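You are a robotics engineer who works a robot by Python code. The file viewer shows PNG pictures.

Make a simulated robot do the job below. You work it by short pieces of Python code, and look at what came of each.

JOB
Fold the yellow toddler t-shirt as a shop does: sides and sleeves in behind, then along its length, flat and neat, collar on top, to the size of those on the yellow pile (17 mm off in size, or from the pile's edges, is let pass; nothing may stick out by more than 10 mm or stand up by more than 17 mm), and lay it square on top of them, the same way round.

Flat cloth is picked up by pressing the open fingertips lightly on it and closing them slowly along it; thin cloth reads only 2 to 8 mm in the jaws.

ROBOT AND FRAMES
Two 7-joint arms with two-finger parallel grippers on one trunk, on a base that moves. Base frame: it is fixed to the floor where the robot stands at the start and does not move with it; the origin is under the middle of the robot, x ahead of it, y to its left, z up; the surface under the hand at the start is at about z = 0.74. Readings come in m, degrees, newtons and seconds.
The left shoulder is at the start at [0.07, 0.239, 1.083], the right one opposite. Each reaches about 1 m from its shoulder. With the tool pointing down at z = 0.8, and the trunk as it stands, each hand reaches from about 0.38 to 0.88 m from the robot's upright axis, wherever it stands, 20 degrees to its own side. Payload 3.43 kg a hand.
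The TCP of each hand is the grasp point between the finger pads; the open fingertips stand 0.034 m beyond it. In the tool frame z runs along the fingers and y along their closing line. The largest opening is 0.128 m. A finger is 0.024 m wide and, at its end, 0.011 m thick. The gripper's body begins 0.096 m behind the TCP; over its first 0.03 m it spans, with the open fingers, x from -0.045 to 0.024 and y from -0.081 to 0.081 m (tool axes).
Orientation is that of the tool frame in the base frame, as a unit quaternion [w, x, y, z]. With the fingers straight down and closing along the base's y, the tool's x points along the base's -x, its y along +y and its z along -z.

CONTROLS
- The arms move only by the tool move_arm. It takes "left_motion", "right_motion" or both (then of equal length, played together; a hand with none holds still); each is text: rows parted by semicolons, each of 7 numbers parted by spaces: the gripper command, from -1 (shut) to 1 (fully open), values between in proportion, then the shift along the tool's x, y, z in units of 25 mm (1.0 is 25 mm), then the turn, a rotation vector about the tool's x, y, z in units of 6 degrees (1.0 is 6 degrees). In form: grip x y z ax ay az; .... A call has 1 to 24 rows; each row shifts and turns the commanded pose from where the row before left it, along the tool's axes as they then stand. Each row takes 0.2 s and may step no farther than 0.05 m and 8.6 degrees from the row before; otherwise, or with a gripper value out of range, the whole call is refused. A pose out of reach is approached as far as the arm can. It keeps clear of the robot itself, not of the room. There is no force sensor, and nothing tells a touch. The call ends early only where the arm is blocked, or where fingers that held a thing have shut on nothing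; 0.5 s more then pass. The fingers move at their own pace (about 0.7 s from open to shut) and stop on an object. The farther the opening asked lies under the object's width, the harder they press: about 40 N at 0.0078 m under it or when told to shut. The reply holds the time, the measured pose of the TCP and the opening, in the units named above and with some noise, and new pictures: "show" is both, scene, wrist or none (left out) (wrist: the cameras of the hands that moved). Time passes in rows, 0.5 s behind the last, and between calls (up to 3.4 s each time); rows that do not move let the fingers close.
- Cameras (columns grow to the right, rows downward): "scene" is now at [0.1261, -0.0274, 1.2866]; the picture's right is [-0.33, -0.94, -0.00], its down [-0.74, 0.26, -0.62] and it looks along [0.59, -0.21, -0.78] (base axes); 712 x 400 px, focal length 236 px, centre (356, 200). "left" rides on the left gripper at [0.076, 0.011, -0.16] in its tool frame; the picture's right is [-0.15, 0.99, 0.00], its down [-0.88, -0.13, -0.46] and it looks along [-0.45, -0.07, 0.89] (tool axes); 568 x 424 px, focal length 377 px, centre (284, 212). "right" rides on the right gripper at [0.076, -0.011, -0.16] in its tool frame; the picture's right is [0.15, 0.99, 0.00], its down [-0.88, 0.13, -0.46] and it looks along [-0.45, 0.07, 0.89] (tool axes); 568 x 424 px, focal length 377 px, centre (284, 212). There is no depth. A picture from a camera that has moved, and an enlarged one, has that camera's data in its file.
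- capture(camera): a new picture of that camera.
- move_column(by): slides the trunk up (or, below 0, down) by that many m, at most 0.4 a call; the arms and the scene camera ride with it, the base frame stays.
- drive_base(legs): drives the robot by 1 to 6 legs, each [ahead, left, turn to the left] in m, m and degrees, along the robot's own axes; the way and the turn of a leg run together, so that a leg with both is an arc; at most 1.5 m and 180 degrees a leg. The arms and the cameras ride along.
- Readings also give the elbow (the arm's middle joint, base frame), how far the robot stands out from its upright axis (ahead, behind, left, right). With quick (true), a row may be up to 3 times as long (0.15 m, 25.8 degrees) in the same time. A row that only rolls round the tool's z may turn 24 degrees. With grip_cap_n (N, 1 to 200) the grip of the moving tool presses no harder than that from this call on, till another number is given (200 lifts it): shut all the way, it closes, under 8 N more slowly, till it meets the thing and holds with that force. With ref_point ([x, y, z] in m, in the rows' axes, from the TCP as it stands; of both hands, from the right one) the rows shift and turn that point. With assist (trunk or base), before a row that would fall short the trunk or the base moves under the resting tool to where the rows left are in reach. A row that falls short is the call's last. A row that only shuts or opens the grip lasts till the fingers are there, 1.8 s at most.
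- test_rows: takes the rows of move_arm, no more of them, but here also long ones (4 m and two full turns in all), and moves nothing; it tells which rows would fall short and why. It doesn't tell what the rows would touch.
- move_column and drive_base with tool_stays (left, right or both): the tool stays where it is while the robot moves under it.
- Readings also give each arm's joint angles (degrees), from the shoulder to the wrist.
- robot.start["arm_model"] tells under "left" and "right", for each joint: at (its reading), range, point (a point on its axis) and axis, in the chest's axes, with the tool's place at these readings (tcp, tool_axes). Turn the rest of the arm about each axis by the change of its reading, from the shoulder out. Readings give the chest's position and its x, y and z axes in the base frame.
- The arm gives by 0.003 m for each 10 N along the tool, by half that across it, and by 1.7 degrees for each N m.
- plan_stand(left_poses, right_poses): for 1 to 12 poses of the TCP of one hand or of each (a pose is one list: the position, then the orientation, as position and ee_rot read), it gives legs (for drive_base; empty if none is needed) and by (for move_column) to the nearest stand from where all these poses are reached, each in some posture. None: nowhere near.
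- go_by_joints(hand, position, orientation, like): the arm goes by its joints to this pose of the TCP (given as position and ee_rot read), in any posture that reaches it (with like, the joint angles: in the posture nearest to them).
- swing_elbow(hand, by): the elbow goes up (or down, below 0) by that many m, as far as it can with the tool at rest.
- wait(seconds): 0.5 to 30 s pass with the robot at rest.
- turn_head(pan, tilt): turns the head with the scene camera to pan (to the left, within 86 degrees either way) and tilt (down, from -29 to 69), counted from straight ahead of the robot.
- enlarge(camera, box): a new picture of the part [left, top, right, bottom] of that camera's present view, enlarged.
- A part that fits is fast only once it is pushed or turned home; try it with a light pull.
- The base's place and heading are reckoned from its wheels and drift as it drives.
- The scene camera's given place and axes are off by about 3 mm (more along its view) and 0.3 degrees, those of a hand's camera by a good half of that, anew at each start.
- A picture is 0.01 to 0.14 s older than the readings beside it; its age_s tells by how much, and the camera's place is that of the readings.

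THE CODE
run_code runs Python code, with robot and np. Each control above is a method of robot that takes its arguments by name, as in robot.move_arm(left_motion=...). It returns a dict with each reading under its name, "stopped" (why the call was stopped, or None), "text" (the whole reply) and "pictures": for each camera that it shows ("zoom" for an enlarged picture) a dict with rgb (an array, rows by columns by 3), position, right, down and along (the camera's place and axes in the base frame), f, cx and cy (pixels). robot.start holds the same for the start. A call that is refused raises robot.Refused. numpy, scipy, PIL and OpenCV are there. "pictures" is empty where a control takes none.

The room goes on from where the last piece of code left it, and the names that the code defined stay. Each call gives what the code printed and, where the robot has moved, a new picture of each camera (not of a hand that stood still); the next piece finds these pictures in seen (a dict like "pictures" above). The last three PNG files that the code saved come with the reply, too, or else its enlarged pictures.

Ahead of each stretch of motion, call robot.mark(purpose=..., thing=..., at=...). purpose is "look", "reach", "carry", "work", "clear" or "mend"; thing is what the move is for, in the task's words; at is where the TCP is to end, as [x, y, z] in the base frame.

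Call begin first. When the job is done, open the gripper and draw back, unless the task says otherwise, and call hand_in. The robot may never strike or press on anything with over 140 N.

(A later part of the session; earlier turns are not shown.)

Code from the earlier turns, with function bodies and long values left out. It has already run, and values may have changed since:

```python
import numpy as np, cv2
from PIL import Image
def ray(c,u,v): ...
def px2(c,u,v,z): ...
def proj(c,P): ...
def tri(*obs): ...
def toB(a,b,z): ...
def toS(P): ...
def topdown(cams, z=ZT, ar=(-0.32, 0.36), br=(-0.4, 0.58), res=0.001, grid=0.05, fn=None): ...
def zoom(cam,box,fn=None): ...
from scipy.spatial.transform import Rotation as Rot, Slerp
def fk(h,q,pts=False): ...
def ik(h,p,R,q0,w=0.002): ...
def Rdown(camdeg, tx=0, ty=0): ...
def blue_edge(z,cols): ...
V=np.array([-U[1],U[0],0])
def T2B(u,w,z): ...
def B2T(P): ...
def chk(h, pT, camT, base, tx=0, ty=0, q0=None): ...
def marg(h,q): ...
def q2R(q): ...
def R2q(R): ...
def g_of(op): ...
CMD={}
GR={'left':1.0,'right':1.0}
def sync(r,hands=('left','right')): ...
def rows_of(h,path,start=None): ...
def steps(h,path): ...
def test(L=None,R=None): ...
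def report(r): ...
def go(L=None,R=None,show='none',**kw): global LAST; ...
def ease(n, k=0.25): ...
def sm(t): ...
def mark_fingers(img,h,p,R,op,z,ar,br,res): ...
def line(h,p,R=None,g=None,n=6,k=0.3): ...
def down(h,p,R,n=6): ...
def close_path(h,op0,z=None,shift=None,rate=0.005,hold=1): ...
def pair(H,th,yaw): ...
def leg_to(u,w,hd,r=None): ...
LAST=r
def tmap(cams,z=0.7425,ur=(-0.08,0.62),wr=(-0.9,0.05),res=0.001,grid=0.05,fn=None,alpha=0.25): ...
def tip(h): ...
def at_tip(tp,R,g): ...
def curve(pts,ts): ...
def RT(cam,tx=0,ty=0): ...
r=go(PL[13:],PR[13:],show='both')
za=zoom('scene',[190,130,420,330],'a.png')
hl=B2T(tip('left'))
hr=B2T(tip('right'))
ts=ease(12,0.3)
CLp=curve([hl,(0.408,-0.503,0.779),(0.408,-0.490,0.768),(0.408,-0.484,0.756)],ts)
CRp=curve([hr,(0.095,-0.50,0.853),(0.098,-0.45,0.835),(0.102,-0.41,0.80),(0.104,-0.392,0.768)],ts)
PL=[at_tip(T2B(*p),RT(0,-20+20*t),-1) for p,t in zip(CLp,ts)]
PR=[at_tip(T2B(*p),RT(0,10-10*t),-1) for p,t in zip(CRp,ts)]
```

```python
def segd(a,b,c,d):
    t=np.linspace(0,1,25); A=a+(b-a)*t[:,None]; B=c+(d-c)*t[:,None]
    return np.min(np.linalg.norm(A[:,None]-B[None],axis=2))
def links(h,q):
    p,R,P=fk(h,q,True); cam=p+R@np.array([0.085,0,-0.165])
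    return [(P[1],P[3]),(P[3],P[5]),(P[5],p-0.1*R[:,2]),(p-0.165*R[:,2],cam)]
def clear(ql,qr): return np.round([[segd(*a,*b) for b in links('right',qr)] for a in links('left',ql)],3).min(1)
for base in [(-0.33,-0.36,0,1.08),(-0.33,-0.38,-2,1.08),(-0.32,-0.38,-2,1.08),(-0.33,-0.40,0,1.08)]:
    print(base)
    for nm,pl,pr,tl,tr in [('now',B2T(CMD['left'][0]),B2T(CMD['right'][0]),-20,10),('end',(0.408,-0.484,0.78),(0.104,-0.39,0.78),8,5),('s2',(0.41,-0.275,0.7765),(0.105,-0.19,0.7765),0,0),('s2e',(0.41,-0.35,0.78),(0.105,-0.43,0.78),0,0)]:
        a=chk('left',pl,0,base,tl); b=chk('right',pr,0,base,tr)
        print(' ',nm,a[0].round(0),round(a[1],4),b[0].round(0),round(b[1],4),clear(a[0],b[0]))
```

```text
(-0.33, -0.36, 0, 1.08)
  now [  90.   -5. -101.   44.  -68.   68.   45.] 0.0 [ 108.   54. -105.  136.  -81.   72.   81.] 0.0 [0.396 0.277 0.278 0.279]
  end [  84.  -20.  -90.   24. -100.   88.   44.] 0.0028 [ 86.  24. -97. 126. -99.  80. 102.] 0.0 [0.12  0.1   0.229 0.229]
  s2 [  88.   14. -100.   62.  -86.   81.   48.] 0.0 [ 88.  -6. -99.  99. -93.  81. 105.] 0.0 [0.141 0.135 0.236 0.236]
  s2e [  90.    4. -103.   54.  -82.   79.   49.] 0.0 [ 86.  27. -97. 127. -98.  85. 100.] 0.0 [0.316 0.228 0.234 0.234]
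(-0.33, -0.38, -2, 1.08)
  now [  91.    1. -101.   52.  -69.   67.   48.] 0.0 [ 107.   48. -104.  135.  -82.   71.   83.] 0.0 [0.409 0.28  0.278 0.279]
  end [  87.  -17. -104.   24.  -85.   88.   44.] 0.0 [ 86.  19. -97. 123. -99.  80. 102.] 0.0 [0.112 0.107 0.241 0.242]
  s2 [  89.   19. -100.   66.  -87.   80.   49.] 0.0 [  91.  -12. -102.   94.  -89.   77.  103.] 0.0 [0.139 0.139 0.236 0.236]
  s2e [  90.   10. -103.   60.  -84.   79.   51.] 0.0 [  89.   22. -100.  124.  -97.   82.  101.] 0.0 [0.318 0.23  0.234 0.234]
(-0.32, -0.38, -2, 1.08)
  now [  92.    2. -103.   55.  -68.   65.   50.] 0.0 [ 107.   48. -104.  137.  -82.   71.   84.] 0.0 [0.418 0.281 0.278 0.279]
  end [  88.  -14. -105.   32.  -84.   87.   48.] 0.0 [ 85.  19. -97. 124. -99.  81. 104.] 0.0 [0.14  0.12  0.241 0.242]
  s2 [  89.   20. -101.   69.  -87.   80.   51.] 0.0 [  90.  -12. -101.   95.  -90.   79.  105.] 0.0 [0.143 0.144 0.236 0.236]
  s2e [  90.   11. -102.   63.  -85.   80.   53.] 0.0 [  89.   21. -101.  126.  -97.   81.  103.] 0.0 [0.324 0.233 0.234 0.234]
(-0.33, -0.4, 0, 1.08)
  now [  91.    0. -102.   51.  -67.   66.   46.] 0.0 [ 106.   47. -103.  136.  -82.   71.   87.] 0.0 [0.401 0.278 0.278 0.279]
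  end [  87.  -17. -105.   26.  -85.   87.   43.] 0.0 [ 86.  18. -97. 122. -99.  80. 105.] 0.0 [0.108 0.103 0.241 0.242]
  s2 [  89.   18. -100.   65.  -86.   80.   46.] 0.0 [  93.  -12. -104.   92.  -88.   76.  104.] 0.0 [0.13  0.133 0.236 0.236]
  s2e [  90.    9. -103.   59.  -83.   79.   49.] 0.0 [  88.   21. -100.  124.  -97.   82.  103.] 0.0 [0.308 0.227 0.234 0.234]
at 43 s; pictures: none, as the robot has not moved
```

```python
base=(-0.305,-0.39,-2,1.17)
for nm,pl,pr,tl,tr in [('now',B2T(CMD['left'][0]),B2T(CMD['right'][0]),-20,10),('end',(0.408,-0.484,0.78),(0.104,-0.39,0.78),5,10),('s2',(0.41,-0.275,0.7765),(0.105,-0.19,0.7765),0,0)]:
    a=chk('left',pl,0,base,tl); b=chk('right',pr,0,base,tr)
    print(' ',nm,a[0].round(0),round(a[1],4),b[0].round(0),round(b[1],4),clear(a[0],b[0]))
robot.mark(purpose='work',thing='yellow toddler t-shirt (fold the first side in)',at=list(T2B(0.408,-0.484,0.782)))
r=robot.drive_base(legs=[leg_to(*base[:3])],tool_stays='both'); LAST=r; report(r)
sync(r)
hl=B2T(tip('left')); hr=B2T(tip('right')); print(hl,hr)
CLp=curve([hl,(0.408,-0.503,0.779),(0.408,-0.490,0.768),(0.408,-0.484,0.756)],ts)
CRp=curve([hr,(0.095,-0.50,0.853),(0.098,-0.45,0.835),(0.102,-0.41,0.80),(0.104,-0.392,0.768)],ts)
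PL=[at_tip(T2B(*p),RT(0,-20+22*t),-1) for p,t in zip(CLp,ts)]
PR=[at_tip(T2B(*p),RT(0,10-4*t),-1) for p,t in zip(CRp,ts)]
test(PL,PR)
```

```text
now [  84.    4. -102.   58.  -76.   60.   52.] 0.0 [ 85.  47. -96. 139. -99.  76.  90.] 0.0 [0.426 0.282 0.278 0.279]
  end [  81.  -10. -104.   40.  -89.   79.   52.] 0.0 [  73.   21.  -99.  123. -114.   76.  103.] 0.0 [0.198 0.157 0.233 0.233]
  s2 [ 80.  21. -98.  70. -94.  76.  52.] 0.0 [  69.  -12.  -95.   92. -110.   90.  102.] 0.0 [0.161 0.157 0.236 0.236]
left T [ 0.4057 -0.5003  0.8172] err mm [-1.6  3.   0.1] deg [-0.  0. -0.] open 0.0044 [86.1, 4.4, -106.5, 60.2, -73.0, 56.6, 52.5]
right T [ 0.0921 -0.5553  0.884 ] err mm [-0.5  3.2  0.2] deg [-0.  -0.   0.1] open 0.0029 [106.0, 42.1, -121.3, 139.2, -99.0, 57.9, 94.0]
t 44.8 stopped None base [0.053, -0.1622, -16.3] chest [0.056, -0.1672, 1.1736]
[ 0.40594981 -0.51184609  0.78523562] [ 0.09221806 -0.54938244  0.8505132 ]
every row is in reach
at 45 s; pictures: scene, right, left
```

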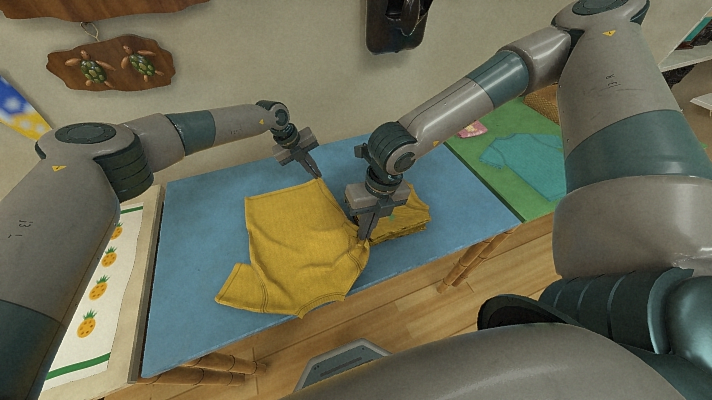

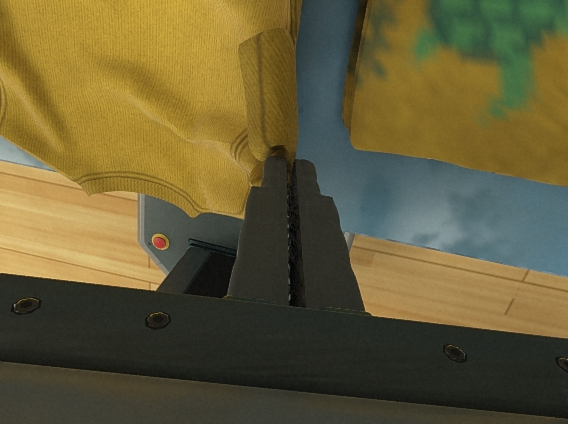

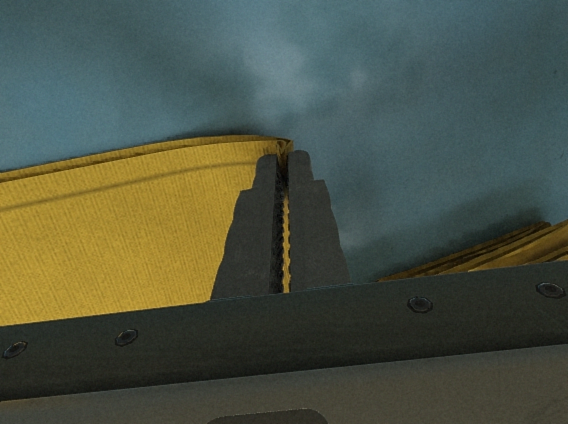

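```python
r=go(PL,PR,show='both')
def look(box=(195,150,425,340),ur=(-0.06,0.50),wr=(-0.62,-0.10),z=0.7445,res=0.0007):
    za=zoom('scene',box,'a.png'); tmap([za],z=z,ur=ur,wr=wr,res=res,fn='b.png'); return za
za=look()
```

```text
left T [ 0.408  -0.485   0.7898] err mm [-0.   0.1 -0.2] deg [-0.2 -0.1  0.1] open 0.0032 [86.5, -8.3, -115.0, 44.6, -76.0, 71.8, 53.6]
right T [ 0.1038 -0.3955  0.8019] err mm [-0.2  0.1  0.1] deg [0.3 0.1 0.3] open 0.0029 [93.8, 13.6, -118.3, 123.8, -105.3, 59.6, 111.0]
t 47.8 stopped None base [0.053, -0.1621, -16.3] chest [0.0565, -0.1665, 1.173]
at 48 s; pictures: scene, right, left, a.png, b.png
```

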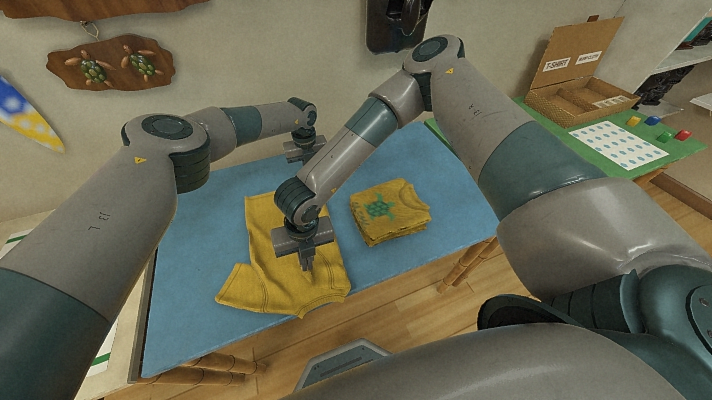

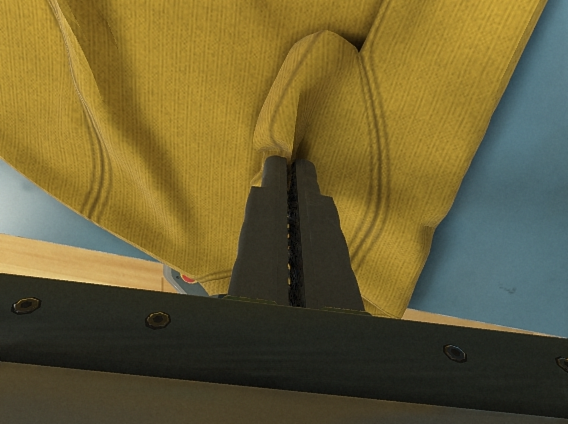

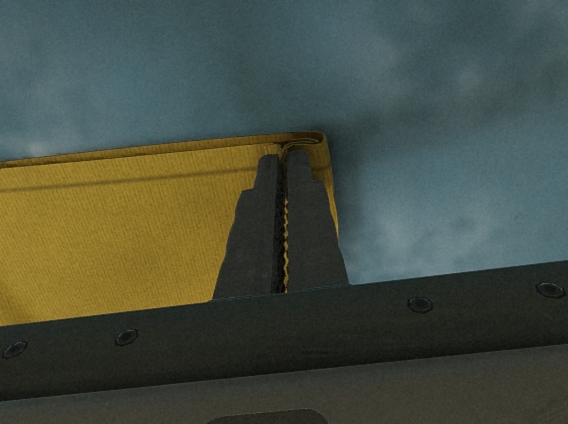

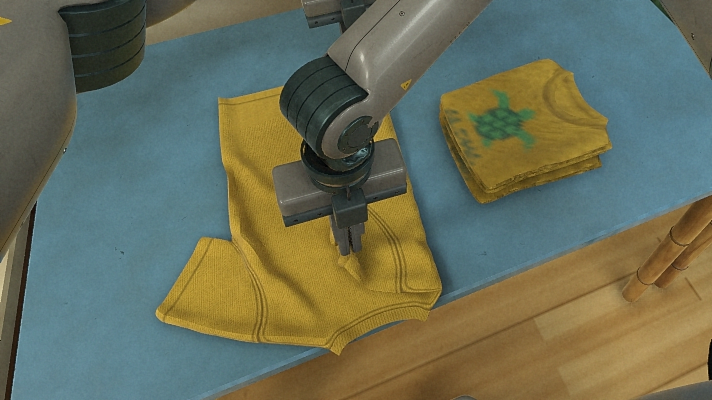

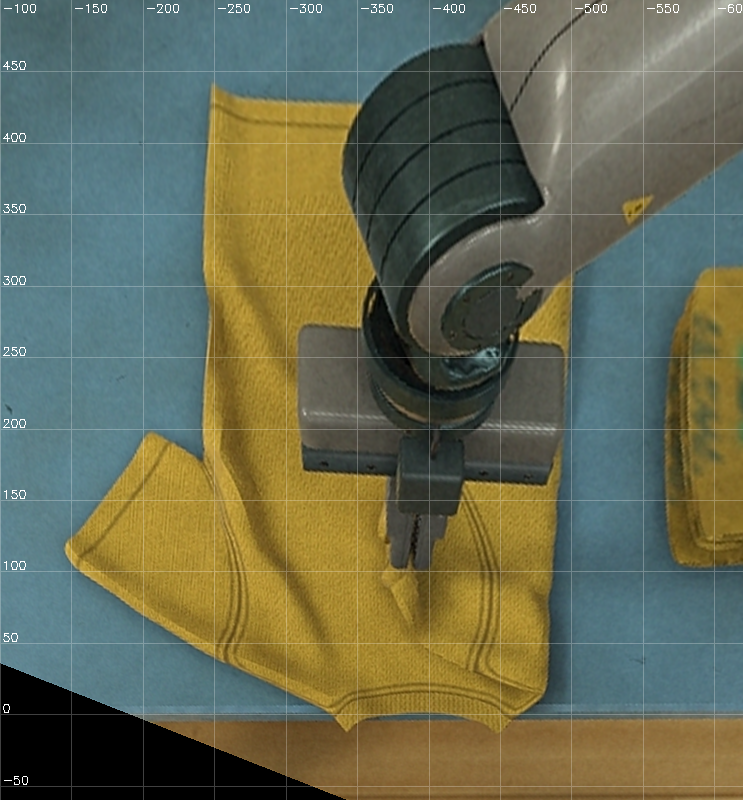

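```python
zoom('left',[225,105,355,205],'a.png')
tmap([r['pictures']['left']],z=0.748,ur=(0.30,0.48),wr=(-0.56,-0.30),res=0.0004,grid=0.02,fn='b.png')
tmap([r['pictures']['right']],z=0.748,ur=(-0.03,0.28),wr=(-0.56,-0.20),res=0.0005,grid=0.02,fn='c.png');
```

```text
at 48 s; pictures: a.png, b.png, c.png
```

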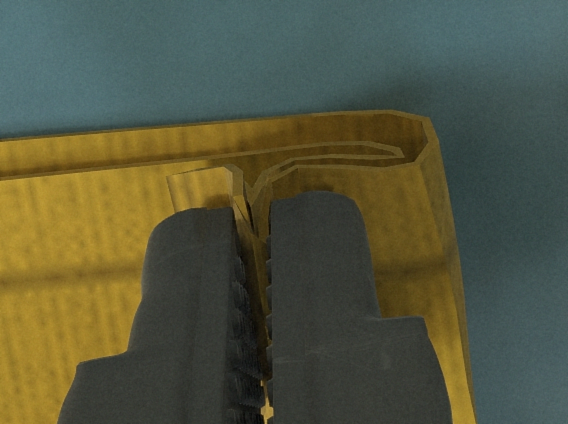

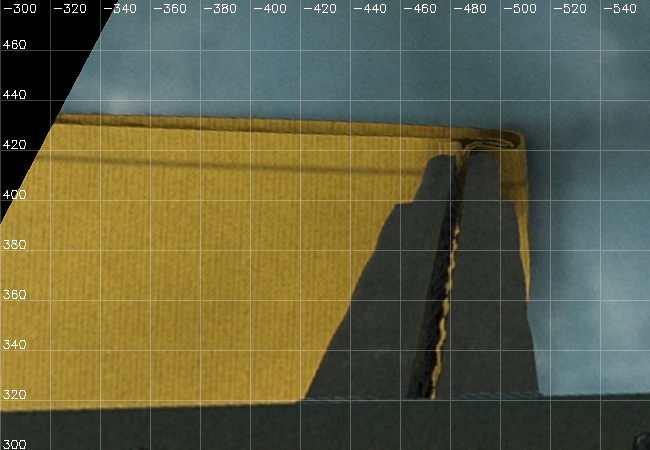

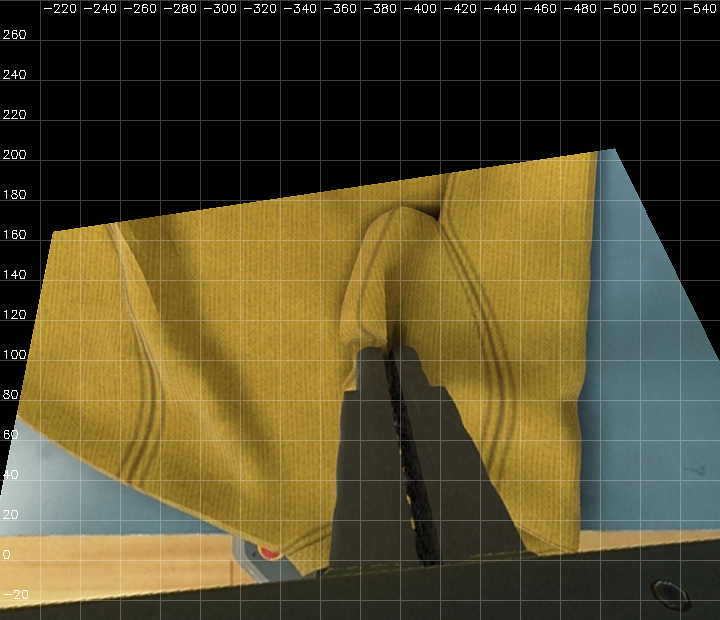

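```python
def inner_pose(inner,R,op,side,g=None):
    # inner = place of the pad edge of the finger on tool-y side 'side' (+1/-1)
    tp=inner-side*R[:,1]*op/2
    return at_tip(tp,R,g_of(op) if g is None else g)
print(RT(0)[:,1],V)   # tool y points to the right
RL=RT(0,2);RR=RT(0,3)
iL=T2B(0.408,-0.4745,0.7452); iR=T2B(0.104,-0.390,0.7465)
PL=[];PR=[]
l0,r0=CMD['left'][0],CMD['right'][0]
l1=inner_pose(iL,RL,0.003,1,-1);r1_=inner_pose(iR,RR,0.003,1,-1)
PL=line('left',l1[0],RL,n=4);PR=line('right',r1_[0],RR,n=4)
for k in range(1,9):
    PL.append(inner_pose(iL,RL,0.003+0.045*k/8,1)); PR.append(inner_pose(iR,RR,0.003+0.040*k/8,1))
robot.mark(purpose='work',thing='yellow toddler t-shirt (lay the first side flat)',at=list(PL[-1][0]))
r=go(PL,PR,show='both')
zoom('left',[165,85,395,255],'a.png');zoom('right',[150,0,450,300],'b.png');
```

```text
[-0.24530739 -0.96944535  0.        ] [0.24530739 0.96944535 0.        ]
left T [ 0.4082 -0.4521  0.7805] err mm [ 0.1 -0.4  0.5] deg [-0.3  0.   0.1] open 0.0479 [86.7, -3.7, -115.6, 50.4, -77.0, 69.7, 54.7]
right T [ 0.1041 -0.3697  0.7819] err mm [0.2 0.6 0.3] deg [ 0.   0.1 -0. ] open 0.043 [91.9, 7.7, -118.9, 118.8, -104.2, 61.4, 112.3]
t 51.6 stopped None base [0.053, -0.1621, -16.3] chest [0.0564, -0.166, 1.1739]
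at 52 s; pictures: scene, right, left, a.png, b.png
```

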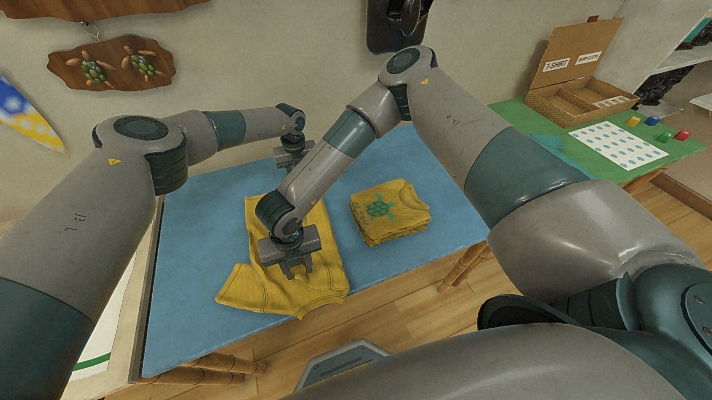

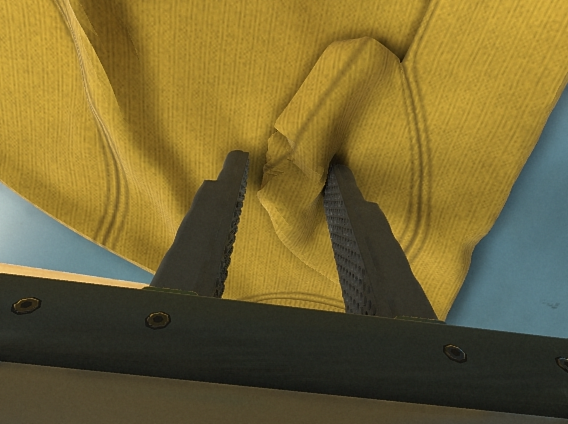

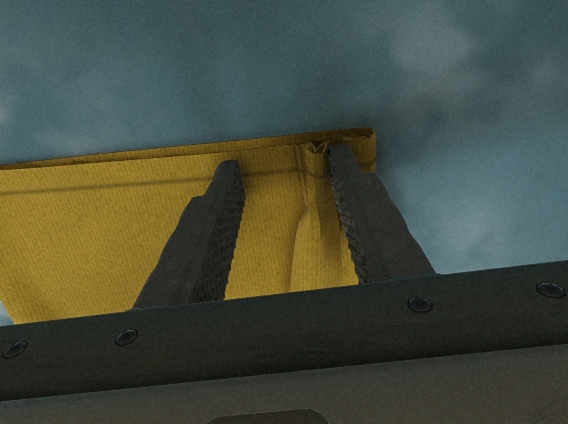

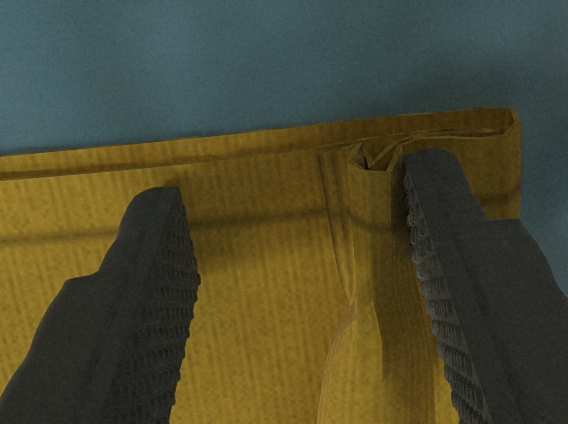

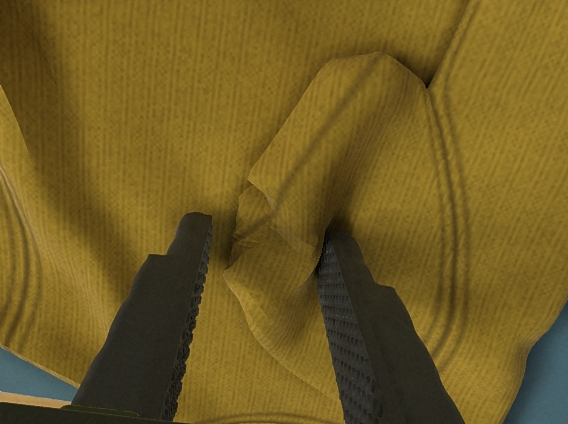

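```python
zoom('right',[235,100,365,270],'a.png');zoom('scene',[265,250,345,305],'b.png');zoom('left',[250,130,400,310],'c.png');
```

```text
at 52 s; pictures: a.png, b.png, c.png
```

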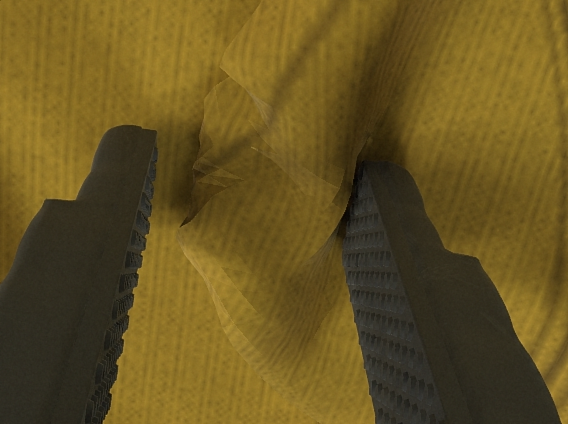

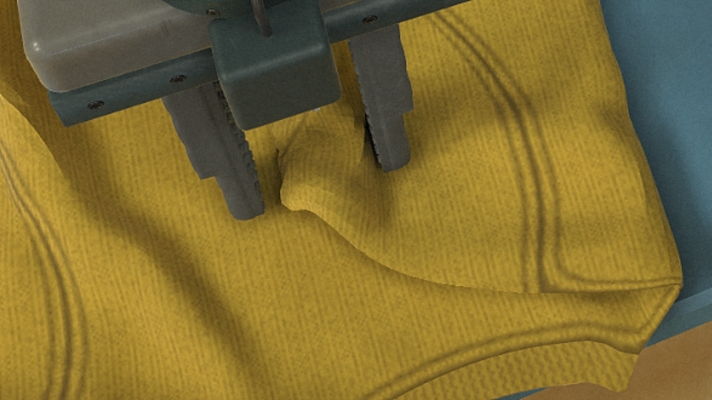

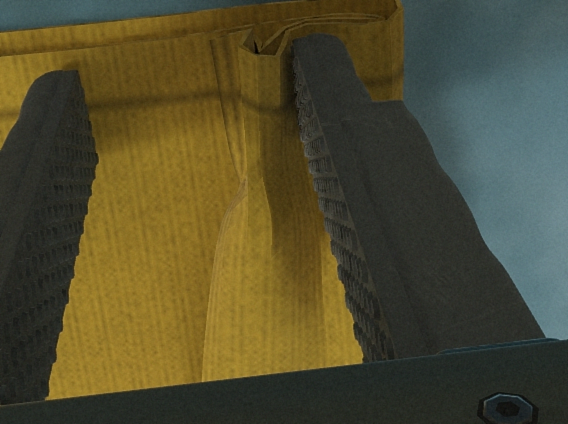

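```python
RL0=RT(0,0);RR=RT(0,2)
def ip(u,w,z,R,op,side=1): return inner_pose(T2B(u,w,z),R,op,side)
PR=[ip(0.104,-0.390,0.756,RT(0,3),0.043),ip(0.104,-0.391,0.768,RT(0,3),0.043),ip(0.105,-0.395,0.773,RR,0.032),ip(0.106,-0.400,0.774,RR,0.016),ip(0.107,-0.404,0.772,RR,0.005),
    ip(0.108,-0.406,0.763,RR,0.005),ip(0.108,-0.406,0.751,RR,0.005),ip(0.108,-0.406,0.7445,RR,0.005),ip(0.108,-0.406,0.7432,RR,0.005)]
PR+=[ip(0.108,-0.406,0.7432,RR,0.005+0.07*k/12) for k in range(1,13)]
PL=[ip(0.408,-0.4745,0.747,RT(0,2),0.048),ip(0.408,-0.4745,0.7485,RT(0,2),0.040),ip(0.408,-0.4745,0.749,RT(0,2),0.031),ip(0.408,-0.4745,0.749,RT(0,2),0.022),ip(0.408,-0.4745,0.749,RT(0,1),0.015),
    ip(0.408,-0.4745,0.7485,RL0,0.011),ip(0.408,-0.4745,0.746,RL0,0.011),ip(0.408,-0.4745,0.7435,RL0,0.011),ip(0.408,-0.4745,0.7428,RL0,0.011)]
PL+=[ip(0.408,-0.4745,0.7428,RL0,0.011+0.036*min(k,9)/9) for k in range(1,13)]
robot.mark(purpose='work',thing='yellow toddler t-shirt (smooth the first side)',at=list(PL[-1][0]))
r=go(PL,PR,show='both')
zoom('left',[165,85,395,255],'a.png');zoom('right',[120,0,450,300],'b.png');
```

```text
left T [ 0.4081 -0.453   0.7787] err mm [-0.4 -2.   1.9] deg [-0.2 -0.1 -0.1] open 0.0475 [86.3, -2.6, -114.8, 51.4, -77.1, 68.2, 54.3]
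right T [ 0.1086 -0.3706  0.7793] err mm [ 0.4 -1.   0.8] deg [-0.3  0.3 -0.2] open 0.0748 [91.8, 7.0, -119.1, 117.4, -103.2, 62.3, 111.3]
t 56.1 stopped None base [0.053, -0.1621, -16.3] chest [0.0558, -0.166, 1.1744]
at 56 s; pictures: scene, right, a.png, b.png
```

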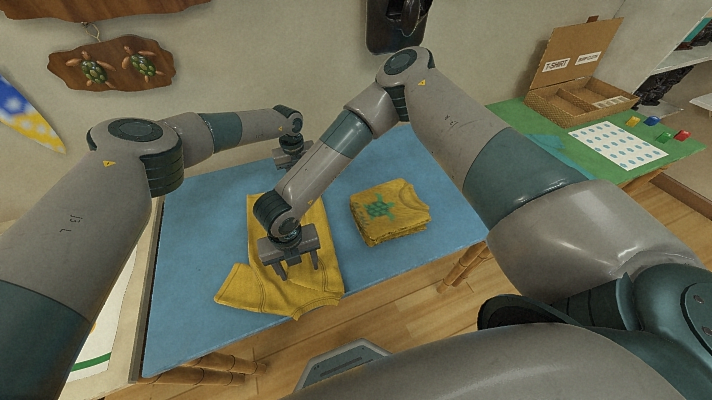

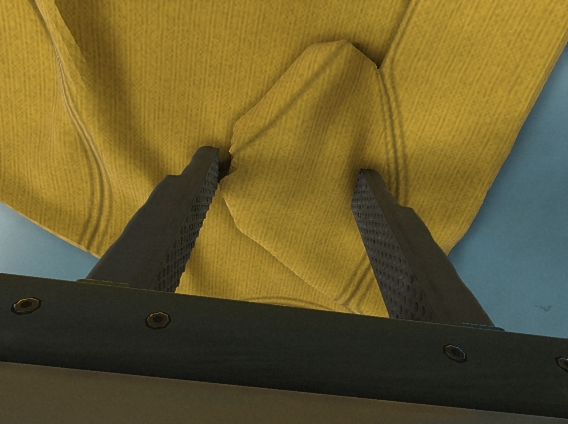

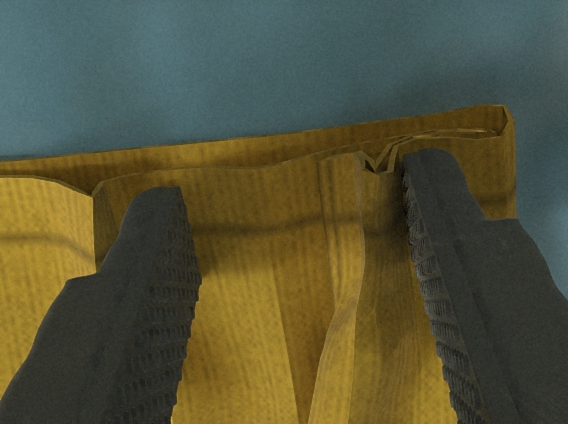

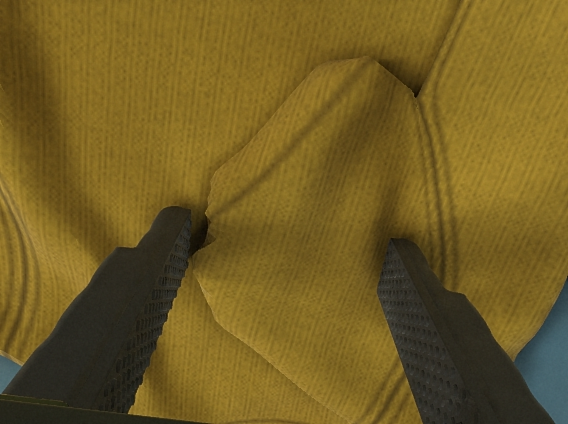

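```python
cl=robot.capture(camera='left')['pictures']['left']
Image.fromarray(cv2.resize(cl['rgb'],None,fx=1.6,fy=1.6,interpolation=cv2.INTER_CUBIC)).save('c.png')
za=look()
```

```text
at 56 s; pictures: c.png, a.png, b.png
```

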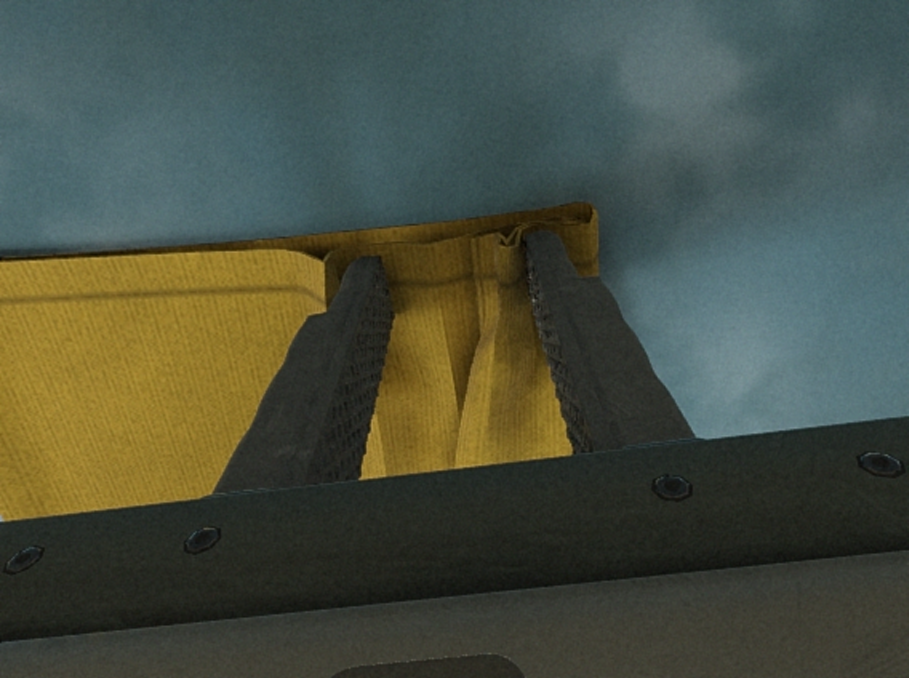

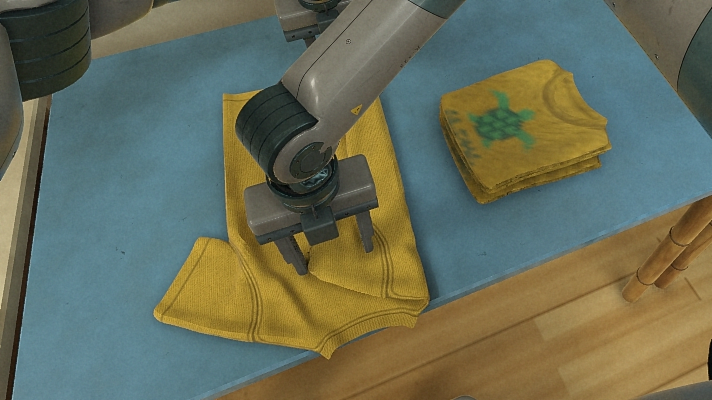

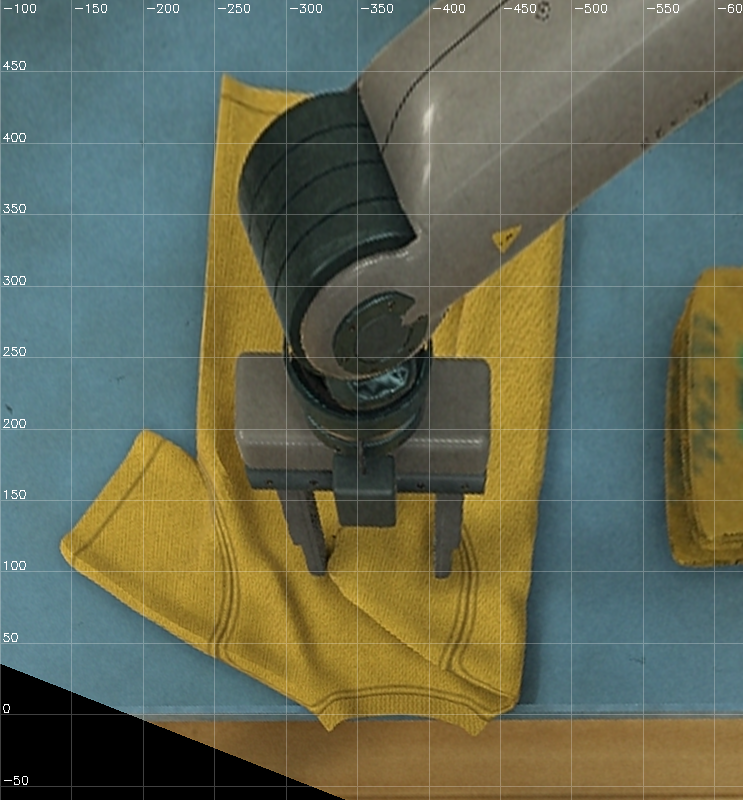

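```python
def path(h,way,R1=None,op=None,n=10,k=0.25,R_from=0.15,g_from=0.3):
    # way: fingertip waypoints in the table frame
    p0=B2T(tip(h)); R0=CMD[h][1]; R1=R0 if R1 is None else R1; g0=GR[h]; g1=g0 if op is None else g_of(op)
    ts=ease(n,k); C=curve([p0]+list(way),ts); sl=Slerp([0,1],Rot.from_matrix([R0,R1]))
    return [at_tip(T2B(*p),sl(float(sm((t-R_from)/(1-R_from)))).as_matrix(),g0+(g1-g0)*float(sm((t-g_from)/(1-g_from)))) for p,t in zip(C,ts)]
hl=B2T(tip('left'));hr=B2T(tip('right'))
PL=path('left',[hl+[0,0,0.03],(0.408,-0.435,0.81),(0.408,-0.41,0.83)],n=10)
PR=path('right',[hr+[0,0,0.035],(0.11,-0.29,0.82),(0.115,-0.19,0.82)],R1=RT(0),op=0.04,n=10)
print(steps('right',PR)); test(PL,PR)
robot.mark(purpose='clear',thing='yellow toddler t-shirt',at=list(PR[-1][0]))
r=go(PL,PR,show='both'); za=look()
```

```text
(np.float64(0.0303), np.float64(0.46))
every row is in reach
left T [ 0.408  -0.4109  0.8633] err mm [-0.3 -0.8 -0.7] deg [ 0.   0.  -0.1] open 0.0473 [94.9, 4.8, -113.2, 63.0, -75.0, 72.1, 56.8]
right T [ 0.1157 -0.1904  0.8536] err mm [ 0.5 -0.6 -0.4] deg [ 0.2 -0.1 -0.2] open 0.0418 [96.1, -14.5, -108.6, 95.0, -85.9, 69.4, 106.0]
t 59.3 stopped None base [0.053, -0.1621, -16.3] chest [0.0569, -0.165, 1.1738]
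at 59 s; pictures: scene, right, left, a.png, b.png
```

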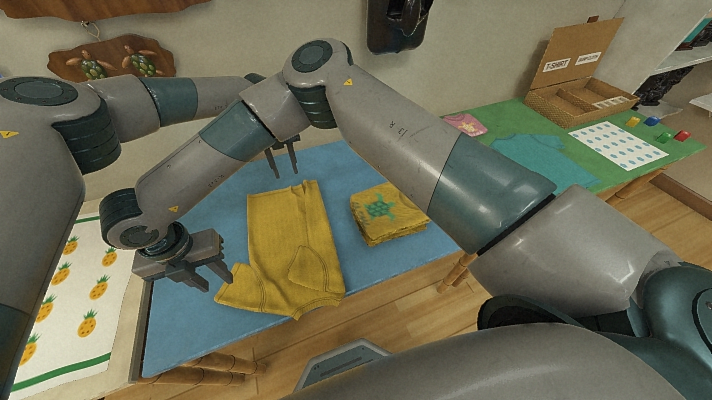

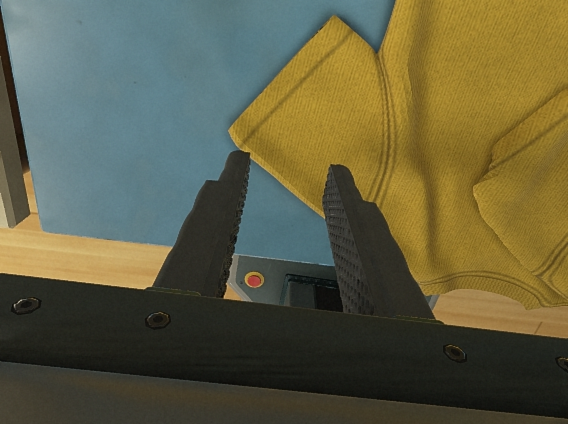

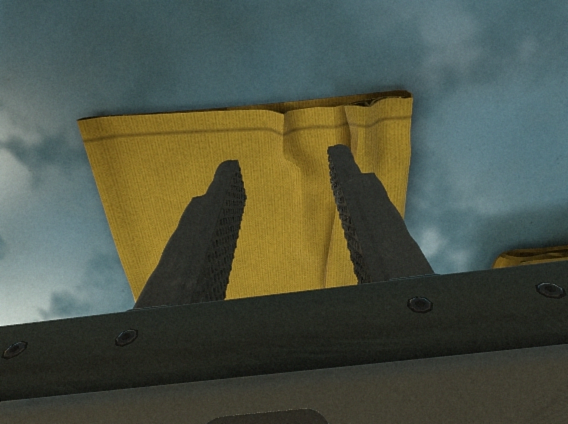

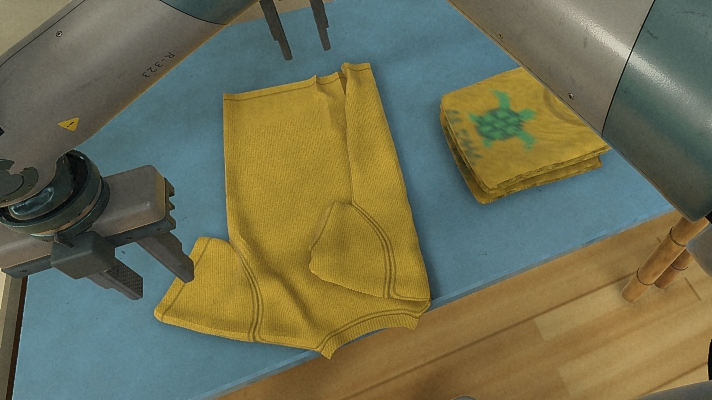

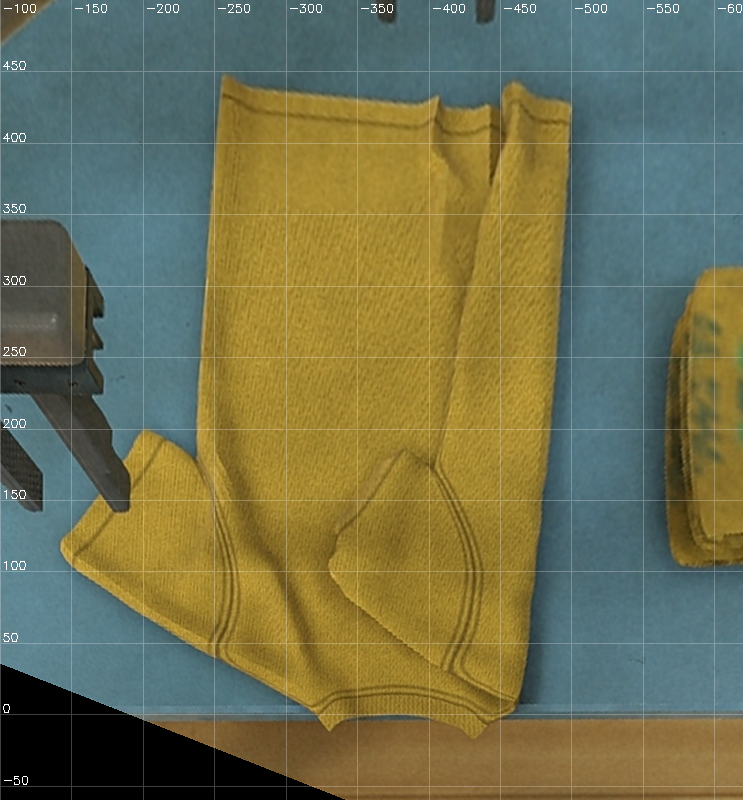

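```python
Pn=r['pictures']
zl=zoom('left',[50,70,430,230],'a.png')
for nm,obs in [('hemL',((Pn['left'],78,120),(za,223,94))),('hemR',((Pn['left'],412,97),(za,370,64))),('ruck',((Pn['left'],285,112),(za,317,75))),('pleat',((Pn['left'],362,106),(za,346,63))),
  ('tip',((Pn['right'],228,131),(za,153,314))),('cufflo',((Pn['right'],335,15),(za,199,237))),('pit',((Pn['right'],378,53),(za,229,241))),('collarL',((Pn['right'],435,309),(za,328,359))),('collarR',((Pn['right'],531,310),(za,412,329)))]:
    X,e_=tri(*obs); print(nm,B2T(X).round(4),e_)
tmap([Pn['right']],z=0.744,ur=(-0.03,0.25),wr=(-0.48,-0.10),res=0.0005,grid=0.02,fn='b.png')
tmap([Pn['left']],z=0.746,ur=(0.28,0.48),wr=(-0.54,-0.20),res=0.0004,grid=0.02,fn='c.png');
```

```text
hemL [ 0.441  -0.2599  0.7477] [array([-6.5,  0. ]), array([2.8, 0.6])]
hemR [ 0.4212 -0.5022  0.7484] [array([-3.9,  0.9]), array([ 1.3, -0.8])]
ruck [ 0.4249 -0.4118  0.7518] [array([-4. ,  0.6]), array([ 1.8, -0.4])]
pleat [ 0.4236 -0.4637  0.7635] [array([-4.9,  1. ]), array([ 1.8, -0.8])]
tip [ 0.1146 -0.1473  0.7516] [array([-4.5,  1.4]), array([ 2.9, -1.8])]
cufflo [ 0.1953 -0.2066  0.7562] [array([-5. ,  3.1]), array([ 1.9, -2.1])]
pit [ 0.1787 -0.2401  0.749 ] [array([-3.5,  2. ]), array([ 1.2, -1.6])]
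collarL [-0.0123 -0.335   0.7622] [array([-5.8,  1.9]), array([ 3. , -4.2])]
collarR [-0.0127 -0.4325  0.7463] [array([-4.9,  1.3]), array([ 1.6, -3.4])]
at 59 s; pictures: a.png, b.png, c.png
```

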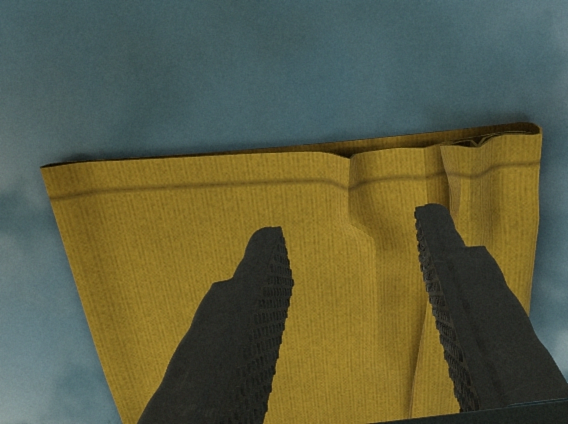

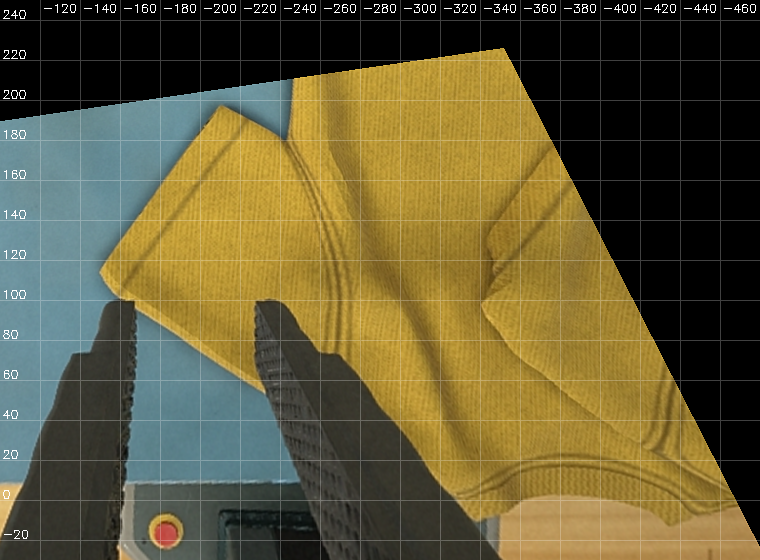

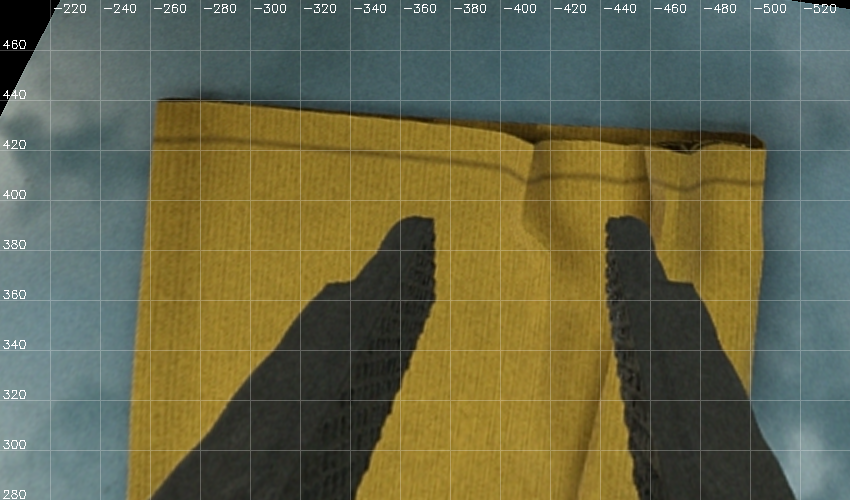

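```python
sync(LAST)
SK=-4.9
RS=RT(SK)
opL,opR=0.030,0.034
inL=np.array([0.418,-0.2875]);inR=np.array([0.1145,-0.189])
tL=B2T(tip('left'));tR=B2T(tip('right'))
cL=B2T(T2B(*inL,0)-RS[:,1]*opL/2);cR=B2T(T2B(*inR,0)-RS[:,1]*opR/2)
PL=path('left',[(0.414,-0.32,0.805),(cL[0],cL[1],0.765),(cL[0],cL[1],0.7405)],R1=RS,op=opL,n=11,R_from=0,g_from=0)
PR=path('right',[(cR[0],cR[1],0.775),(cR[0],cR[1],0.7405)],R1=RS,op=opR,n=11,R_from=0,g_from=0)
print(steps('left',PL)); test(PL,PR)
robot.mark(purpose='reach',thing='yellow toddler t-shirt (second side)',at=list(PL[-1][0]))
r=go(PL,PR,show='wrist')
```

```text
(np.float64(0.0223), np.float64(0.88))
every row is in reach
left T [ 0.4193 -0.272   0.7764] err mm [0.2 0.5 1.9] deg [-0.2  0.   0.1] open 0.0298 [89.1, 17.9, -116.7, 67.2, -79.7, 64.6, 44.5]
right T [ 0.1157 -0.1717  0.7763] err mm [-0.1  0.4  1.8] deg [-0.1  0.   0.5] open 0.0328 [88.7, -18.4, -114.4, 87.5, -90.4, 66.1, 108.9]
t 62.0 stopped None base [0.053, -0.1621, -16.3] chest [0.0562, -0.1641, 1.1737]
at 62 s; pictures: scene, right, left
```

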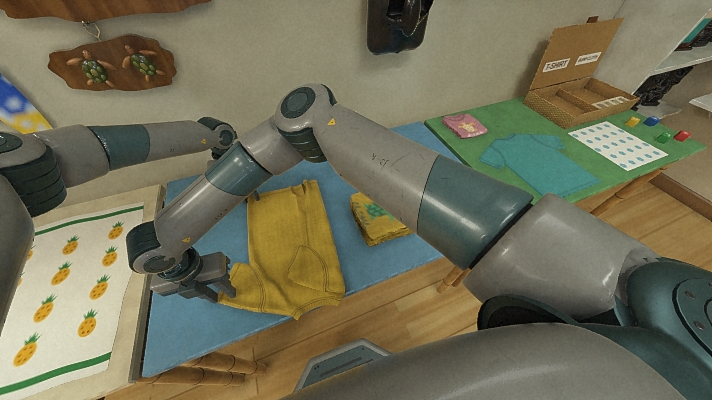

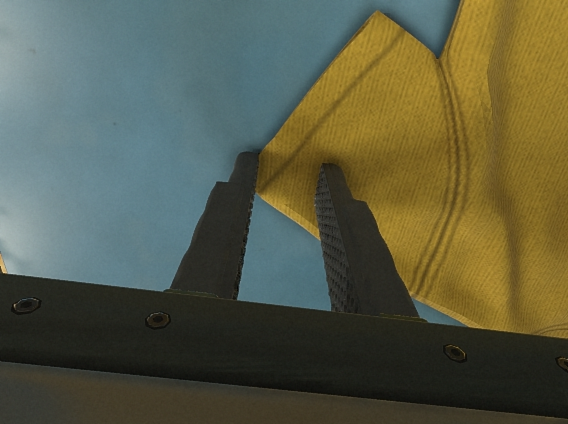

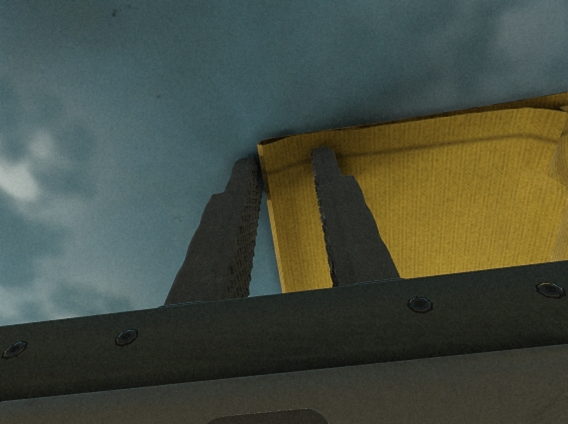

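```python
yv=RS[:,1]
PL=close_path('left',opL,0.7745,shift=yv*opL/2*0.9,rate=0.0042)
PR=close_path('right',opR,0.7745,shift=yv*(opR/2-0.011),rate=0.0048)
print(len(PL),len(PR))
n=max(len(PL),len(PR)); PL+=[PL[-1]]*(n-len(PL)); PR+=[PR[-1]]*(n-len(PR))
robot.mark(purpose='work',thing='yellow toddler t-shirt (pinch the second side)',at=list(PL[-1][0]))
r=go(PL,PR,show='wrist')
zoom('left',[225,105,355,205],'a.png');zoom('right',[205,60,385,230],'b.png');
```

```text
7 8
left T [ 0.4186 -0.2846  0.7766] err mm [0.8 1.2 2.1] deg [0.  0.1 0.3] open 0.0027 [89.0, 16.5, -116.6, 66.5, -79.7, 65.0, 45.4]
right T [ 0.1156 -0.1765  0.7764] err mm [0.6 1.4 1.9] deg [-0.3  0.1  0.5] open 0.0023 [88.9, -17.9, -114.5, 88.3, -90.5, 66.1, 109.1]
t 64.3 stopped None base [0.053, -0.1621, -16.3] chest [0.0561, -0.164, 1.1736]
at 64 s; pictures: scene, right, left, a.png, b.png
```

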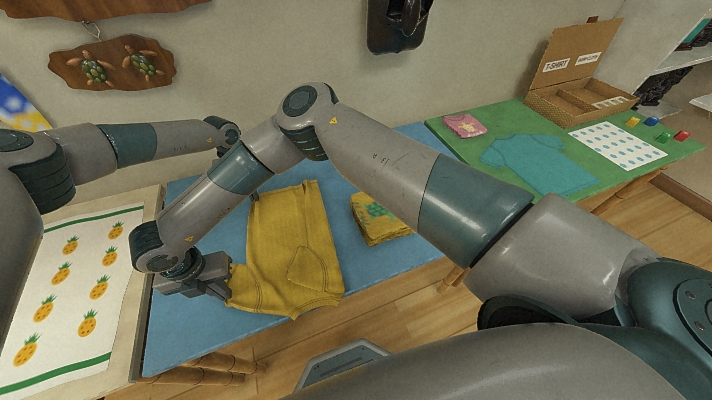

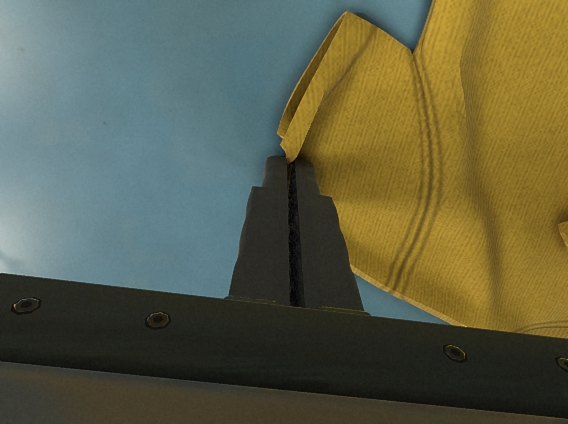

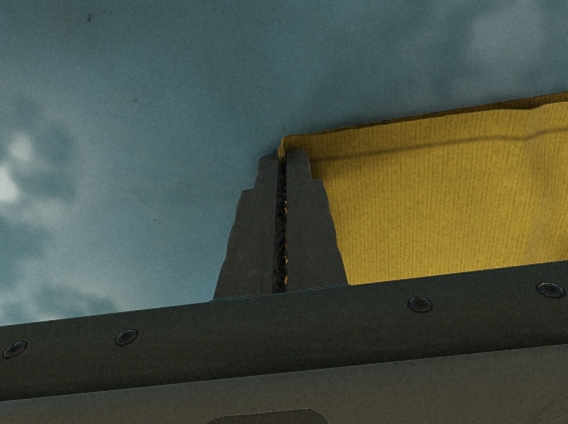

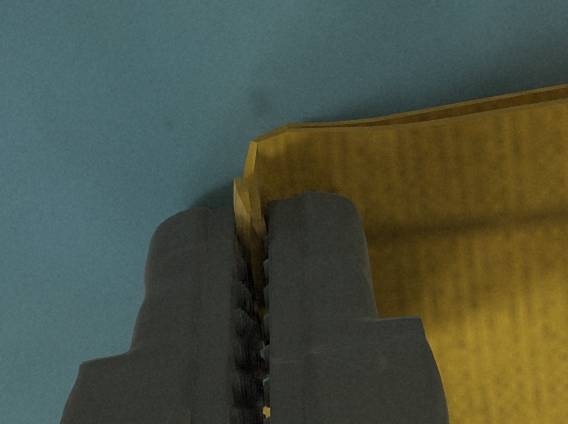

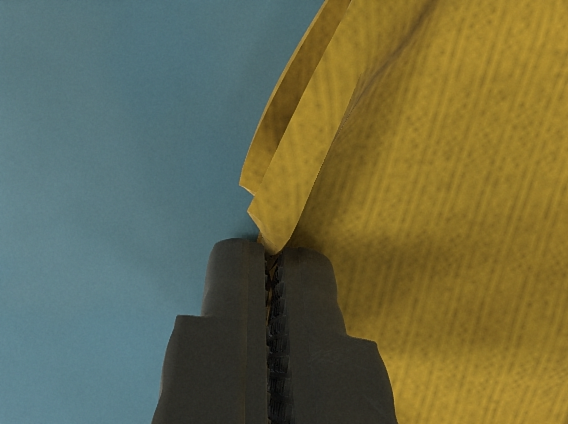

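```python
za=look()
C0=np.array([0.012,-0.291]); es=np.array([np.cos(np.radians(SK)),np.sin(np.radians(SK))]); et=np.array([-es[1],es[0]])
def ST(s_,t_,z): p=C0+s_*es+t_*et; return np.array([p[0],p[1],z])
for h in ('left','right'):
    p=B2T(np.array(r[h+'_position']))[:2]-C0; print(h,p@es,p@et)
```

```text
left 0.40457506285115424 0.041099034028043054
right 0.09347998781550451 0.12290676158824028
at 64 s; pictures: a.png, b.png
```

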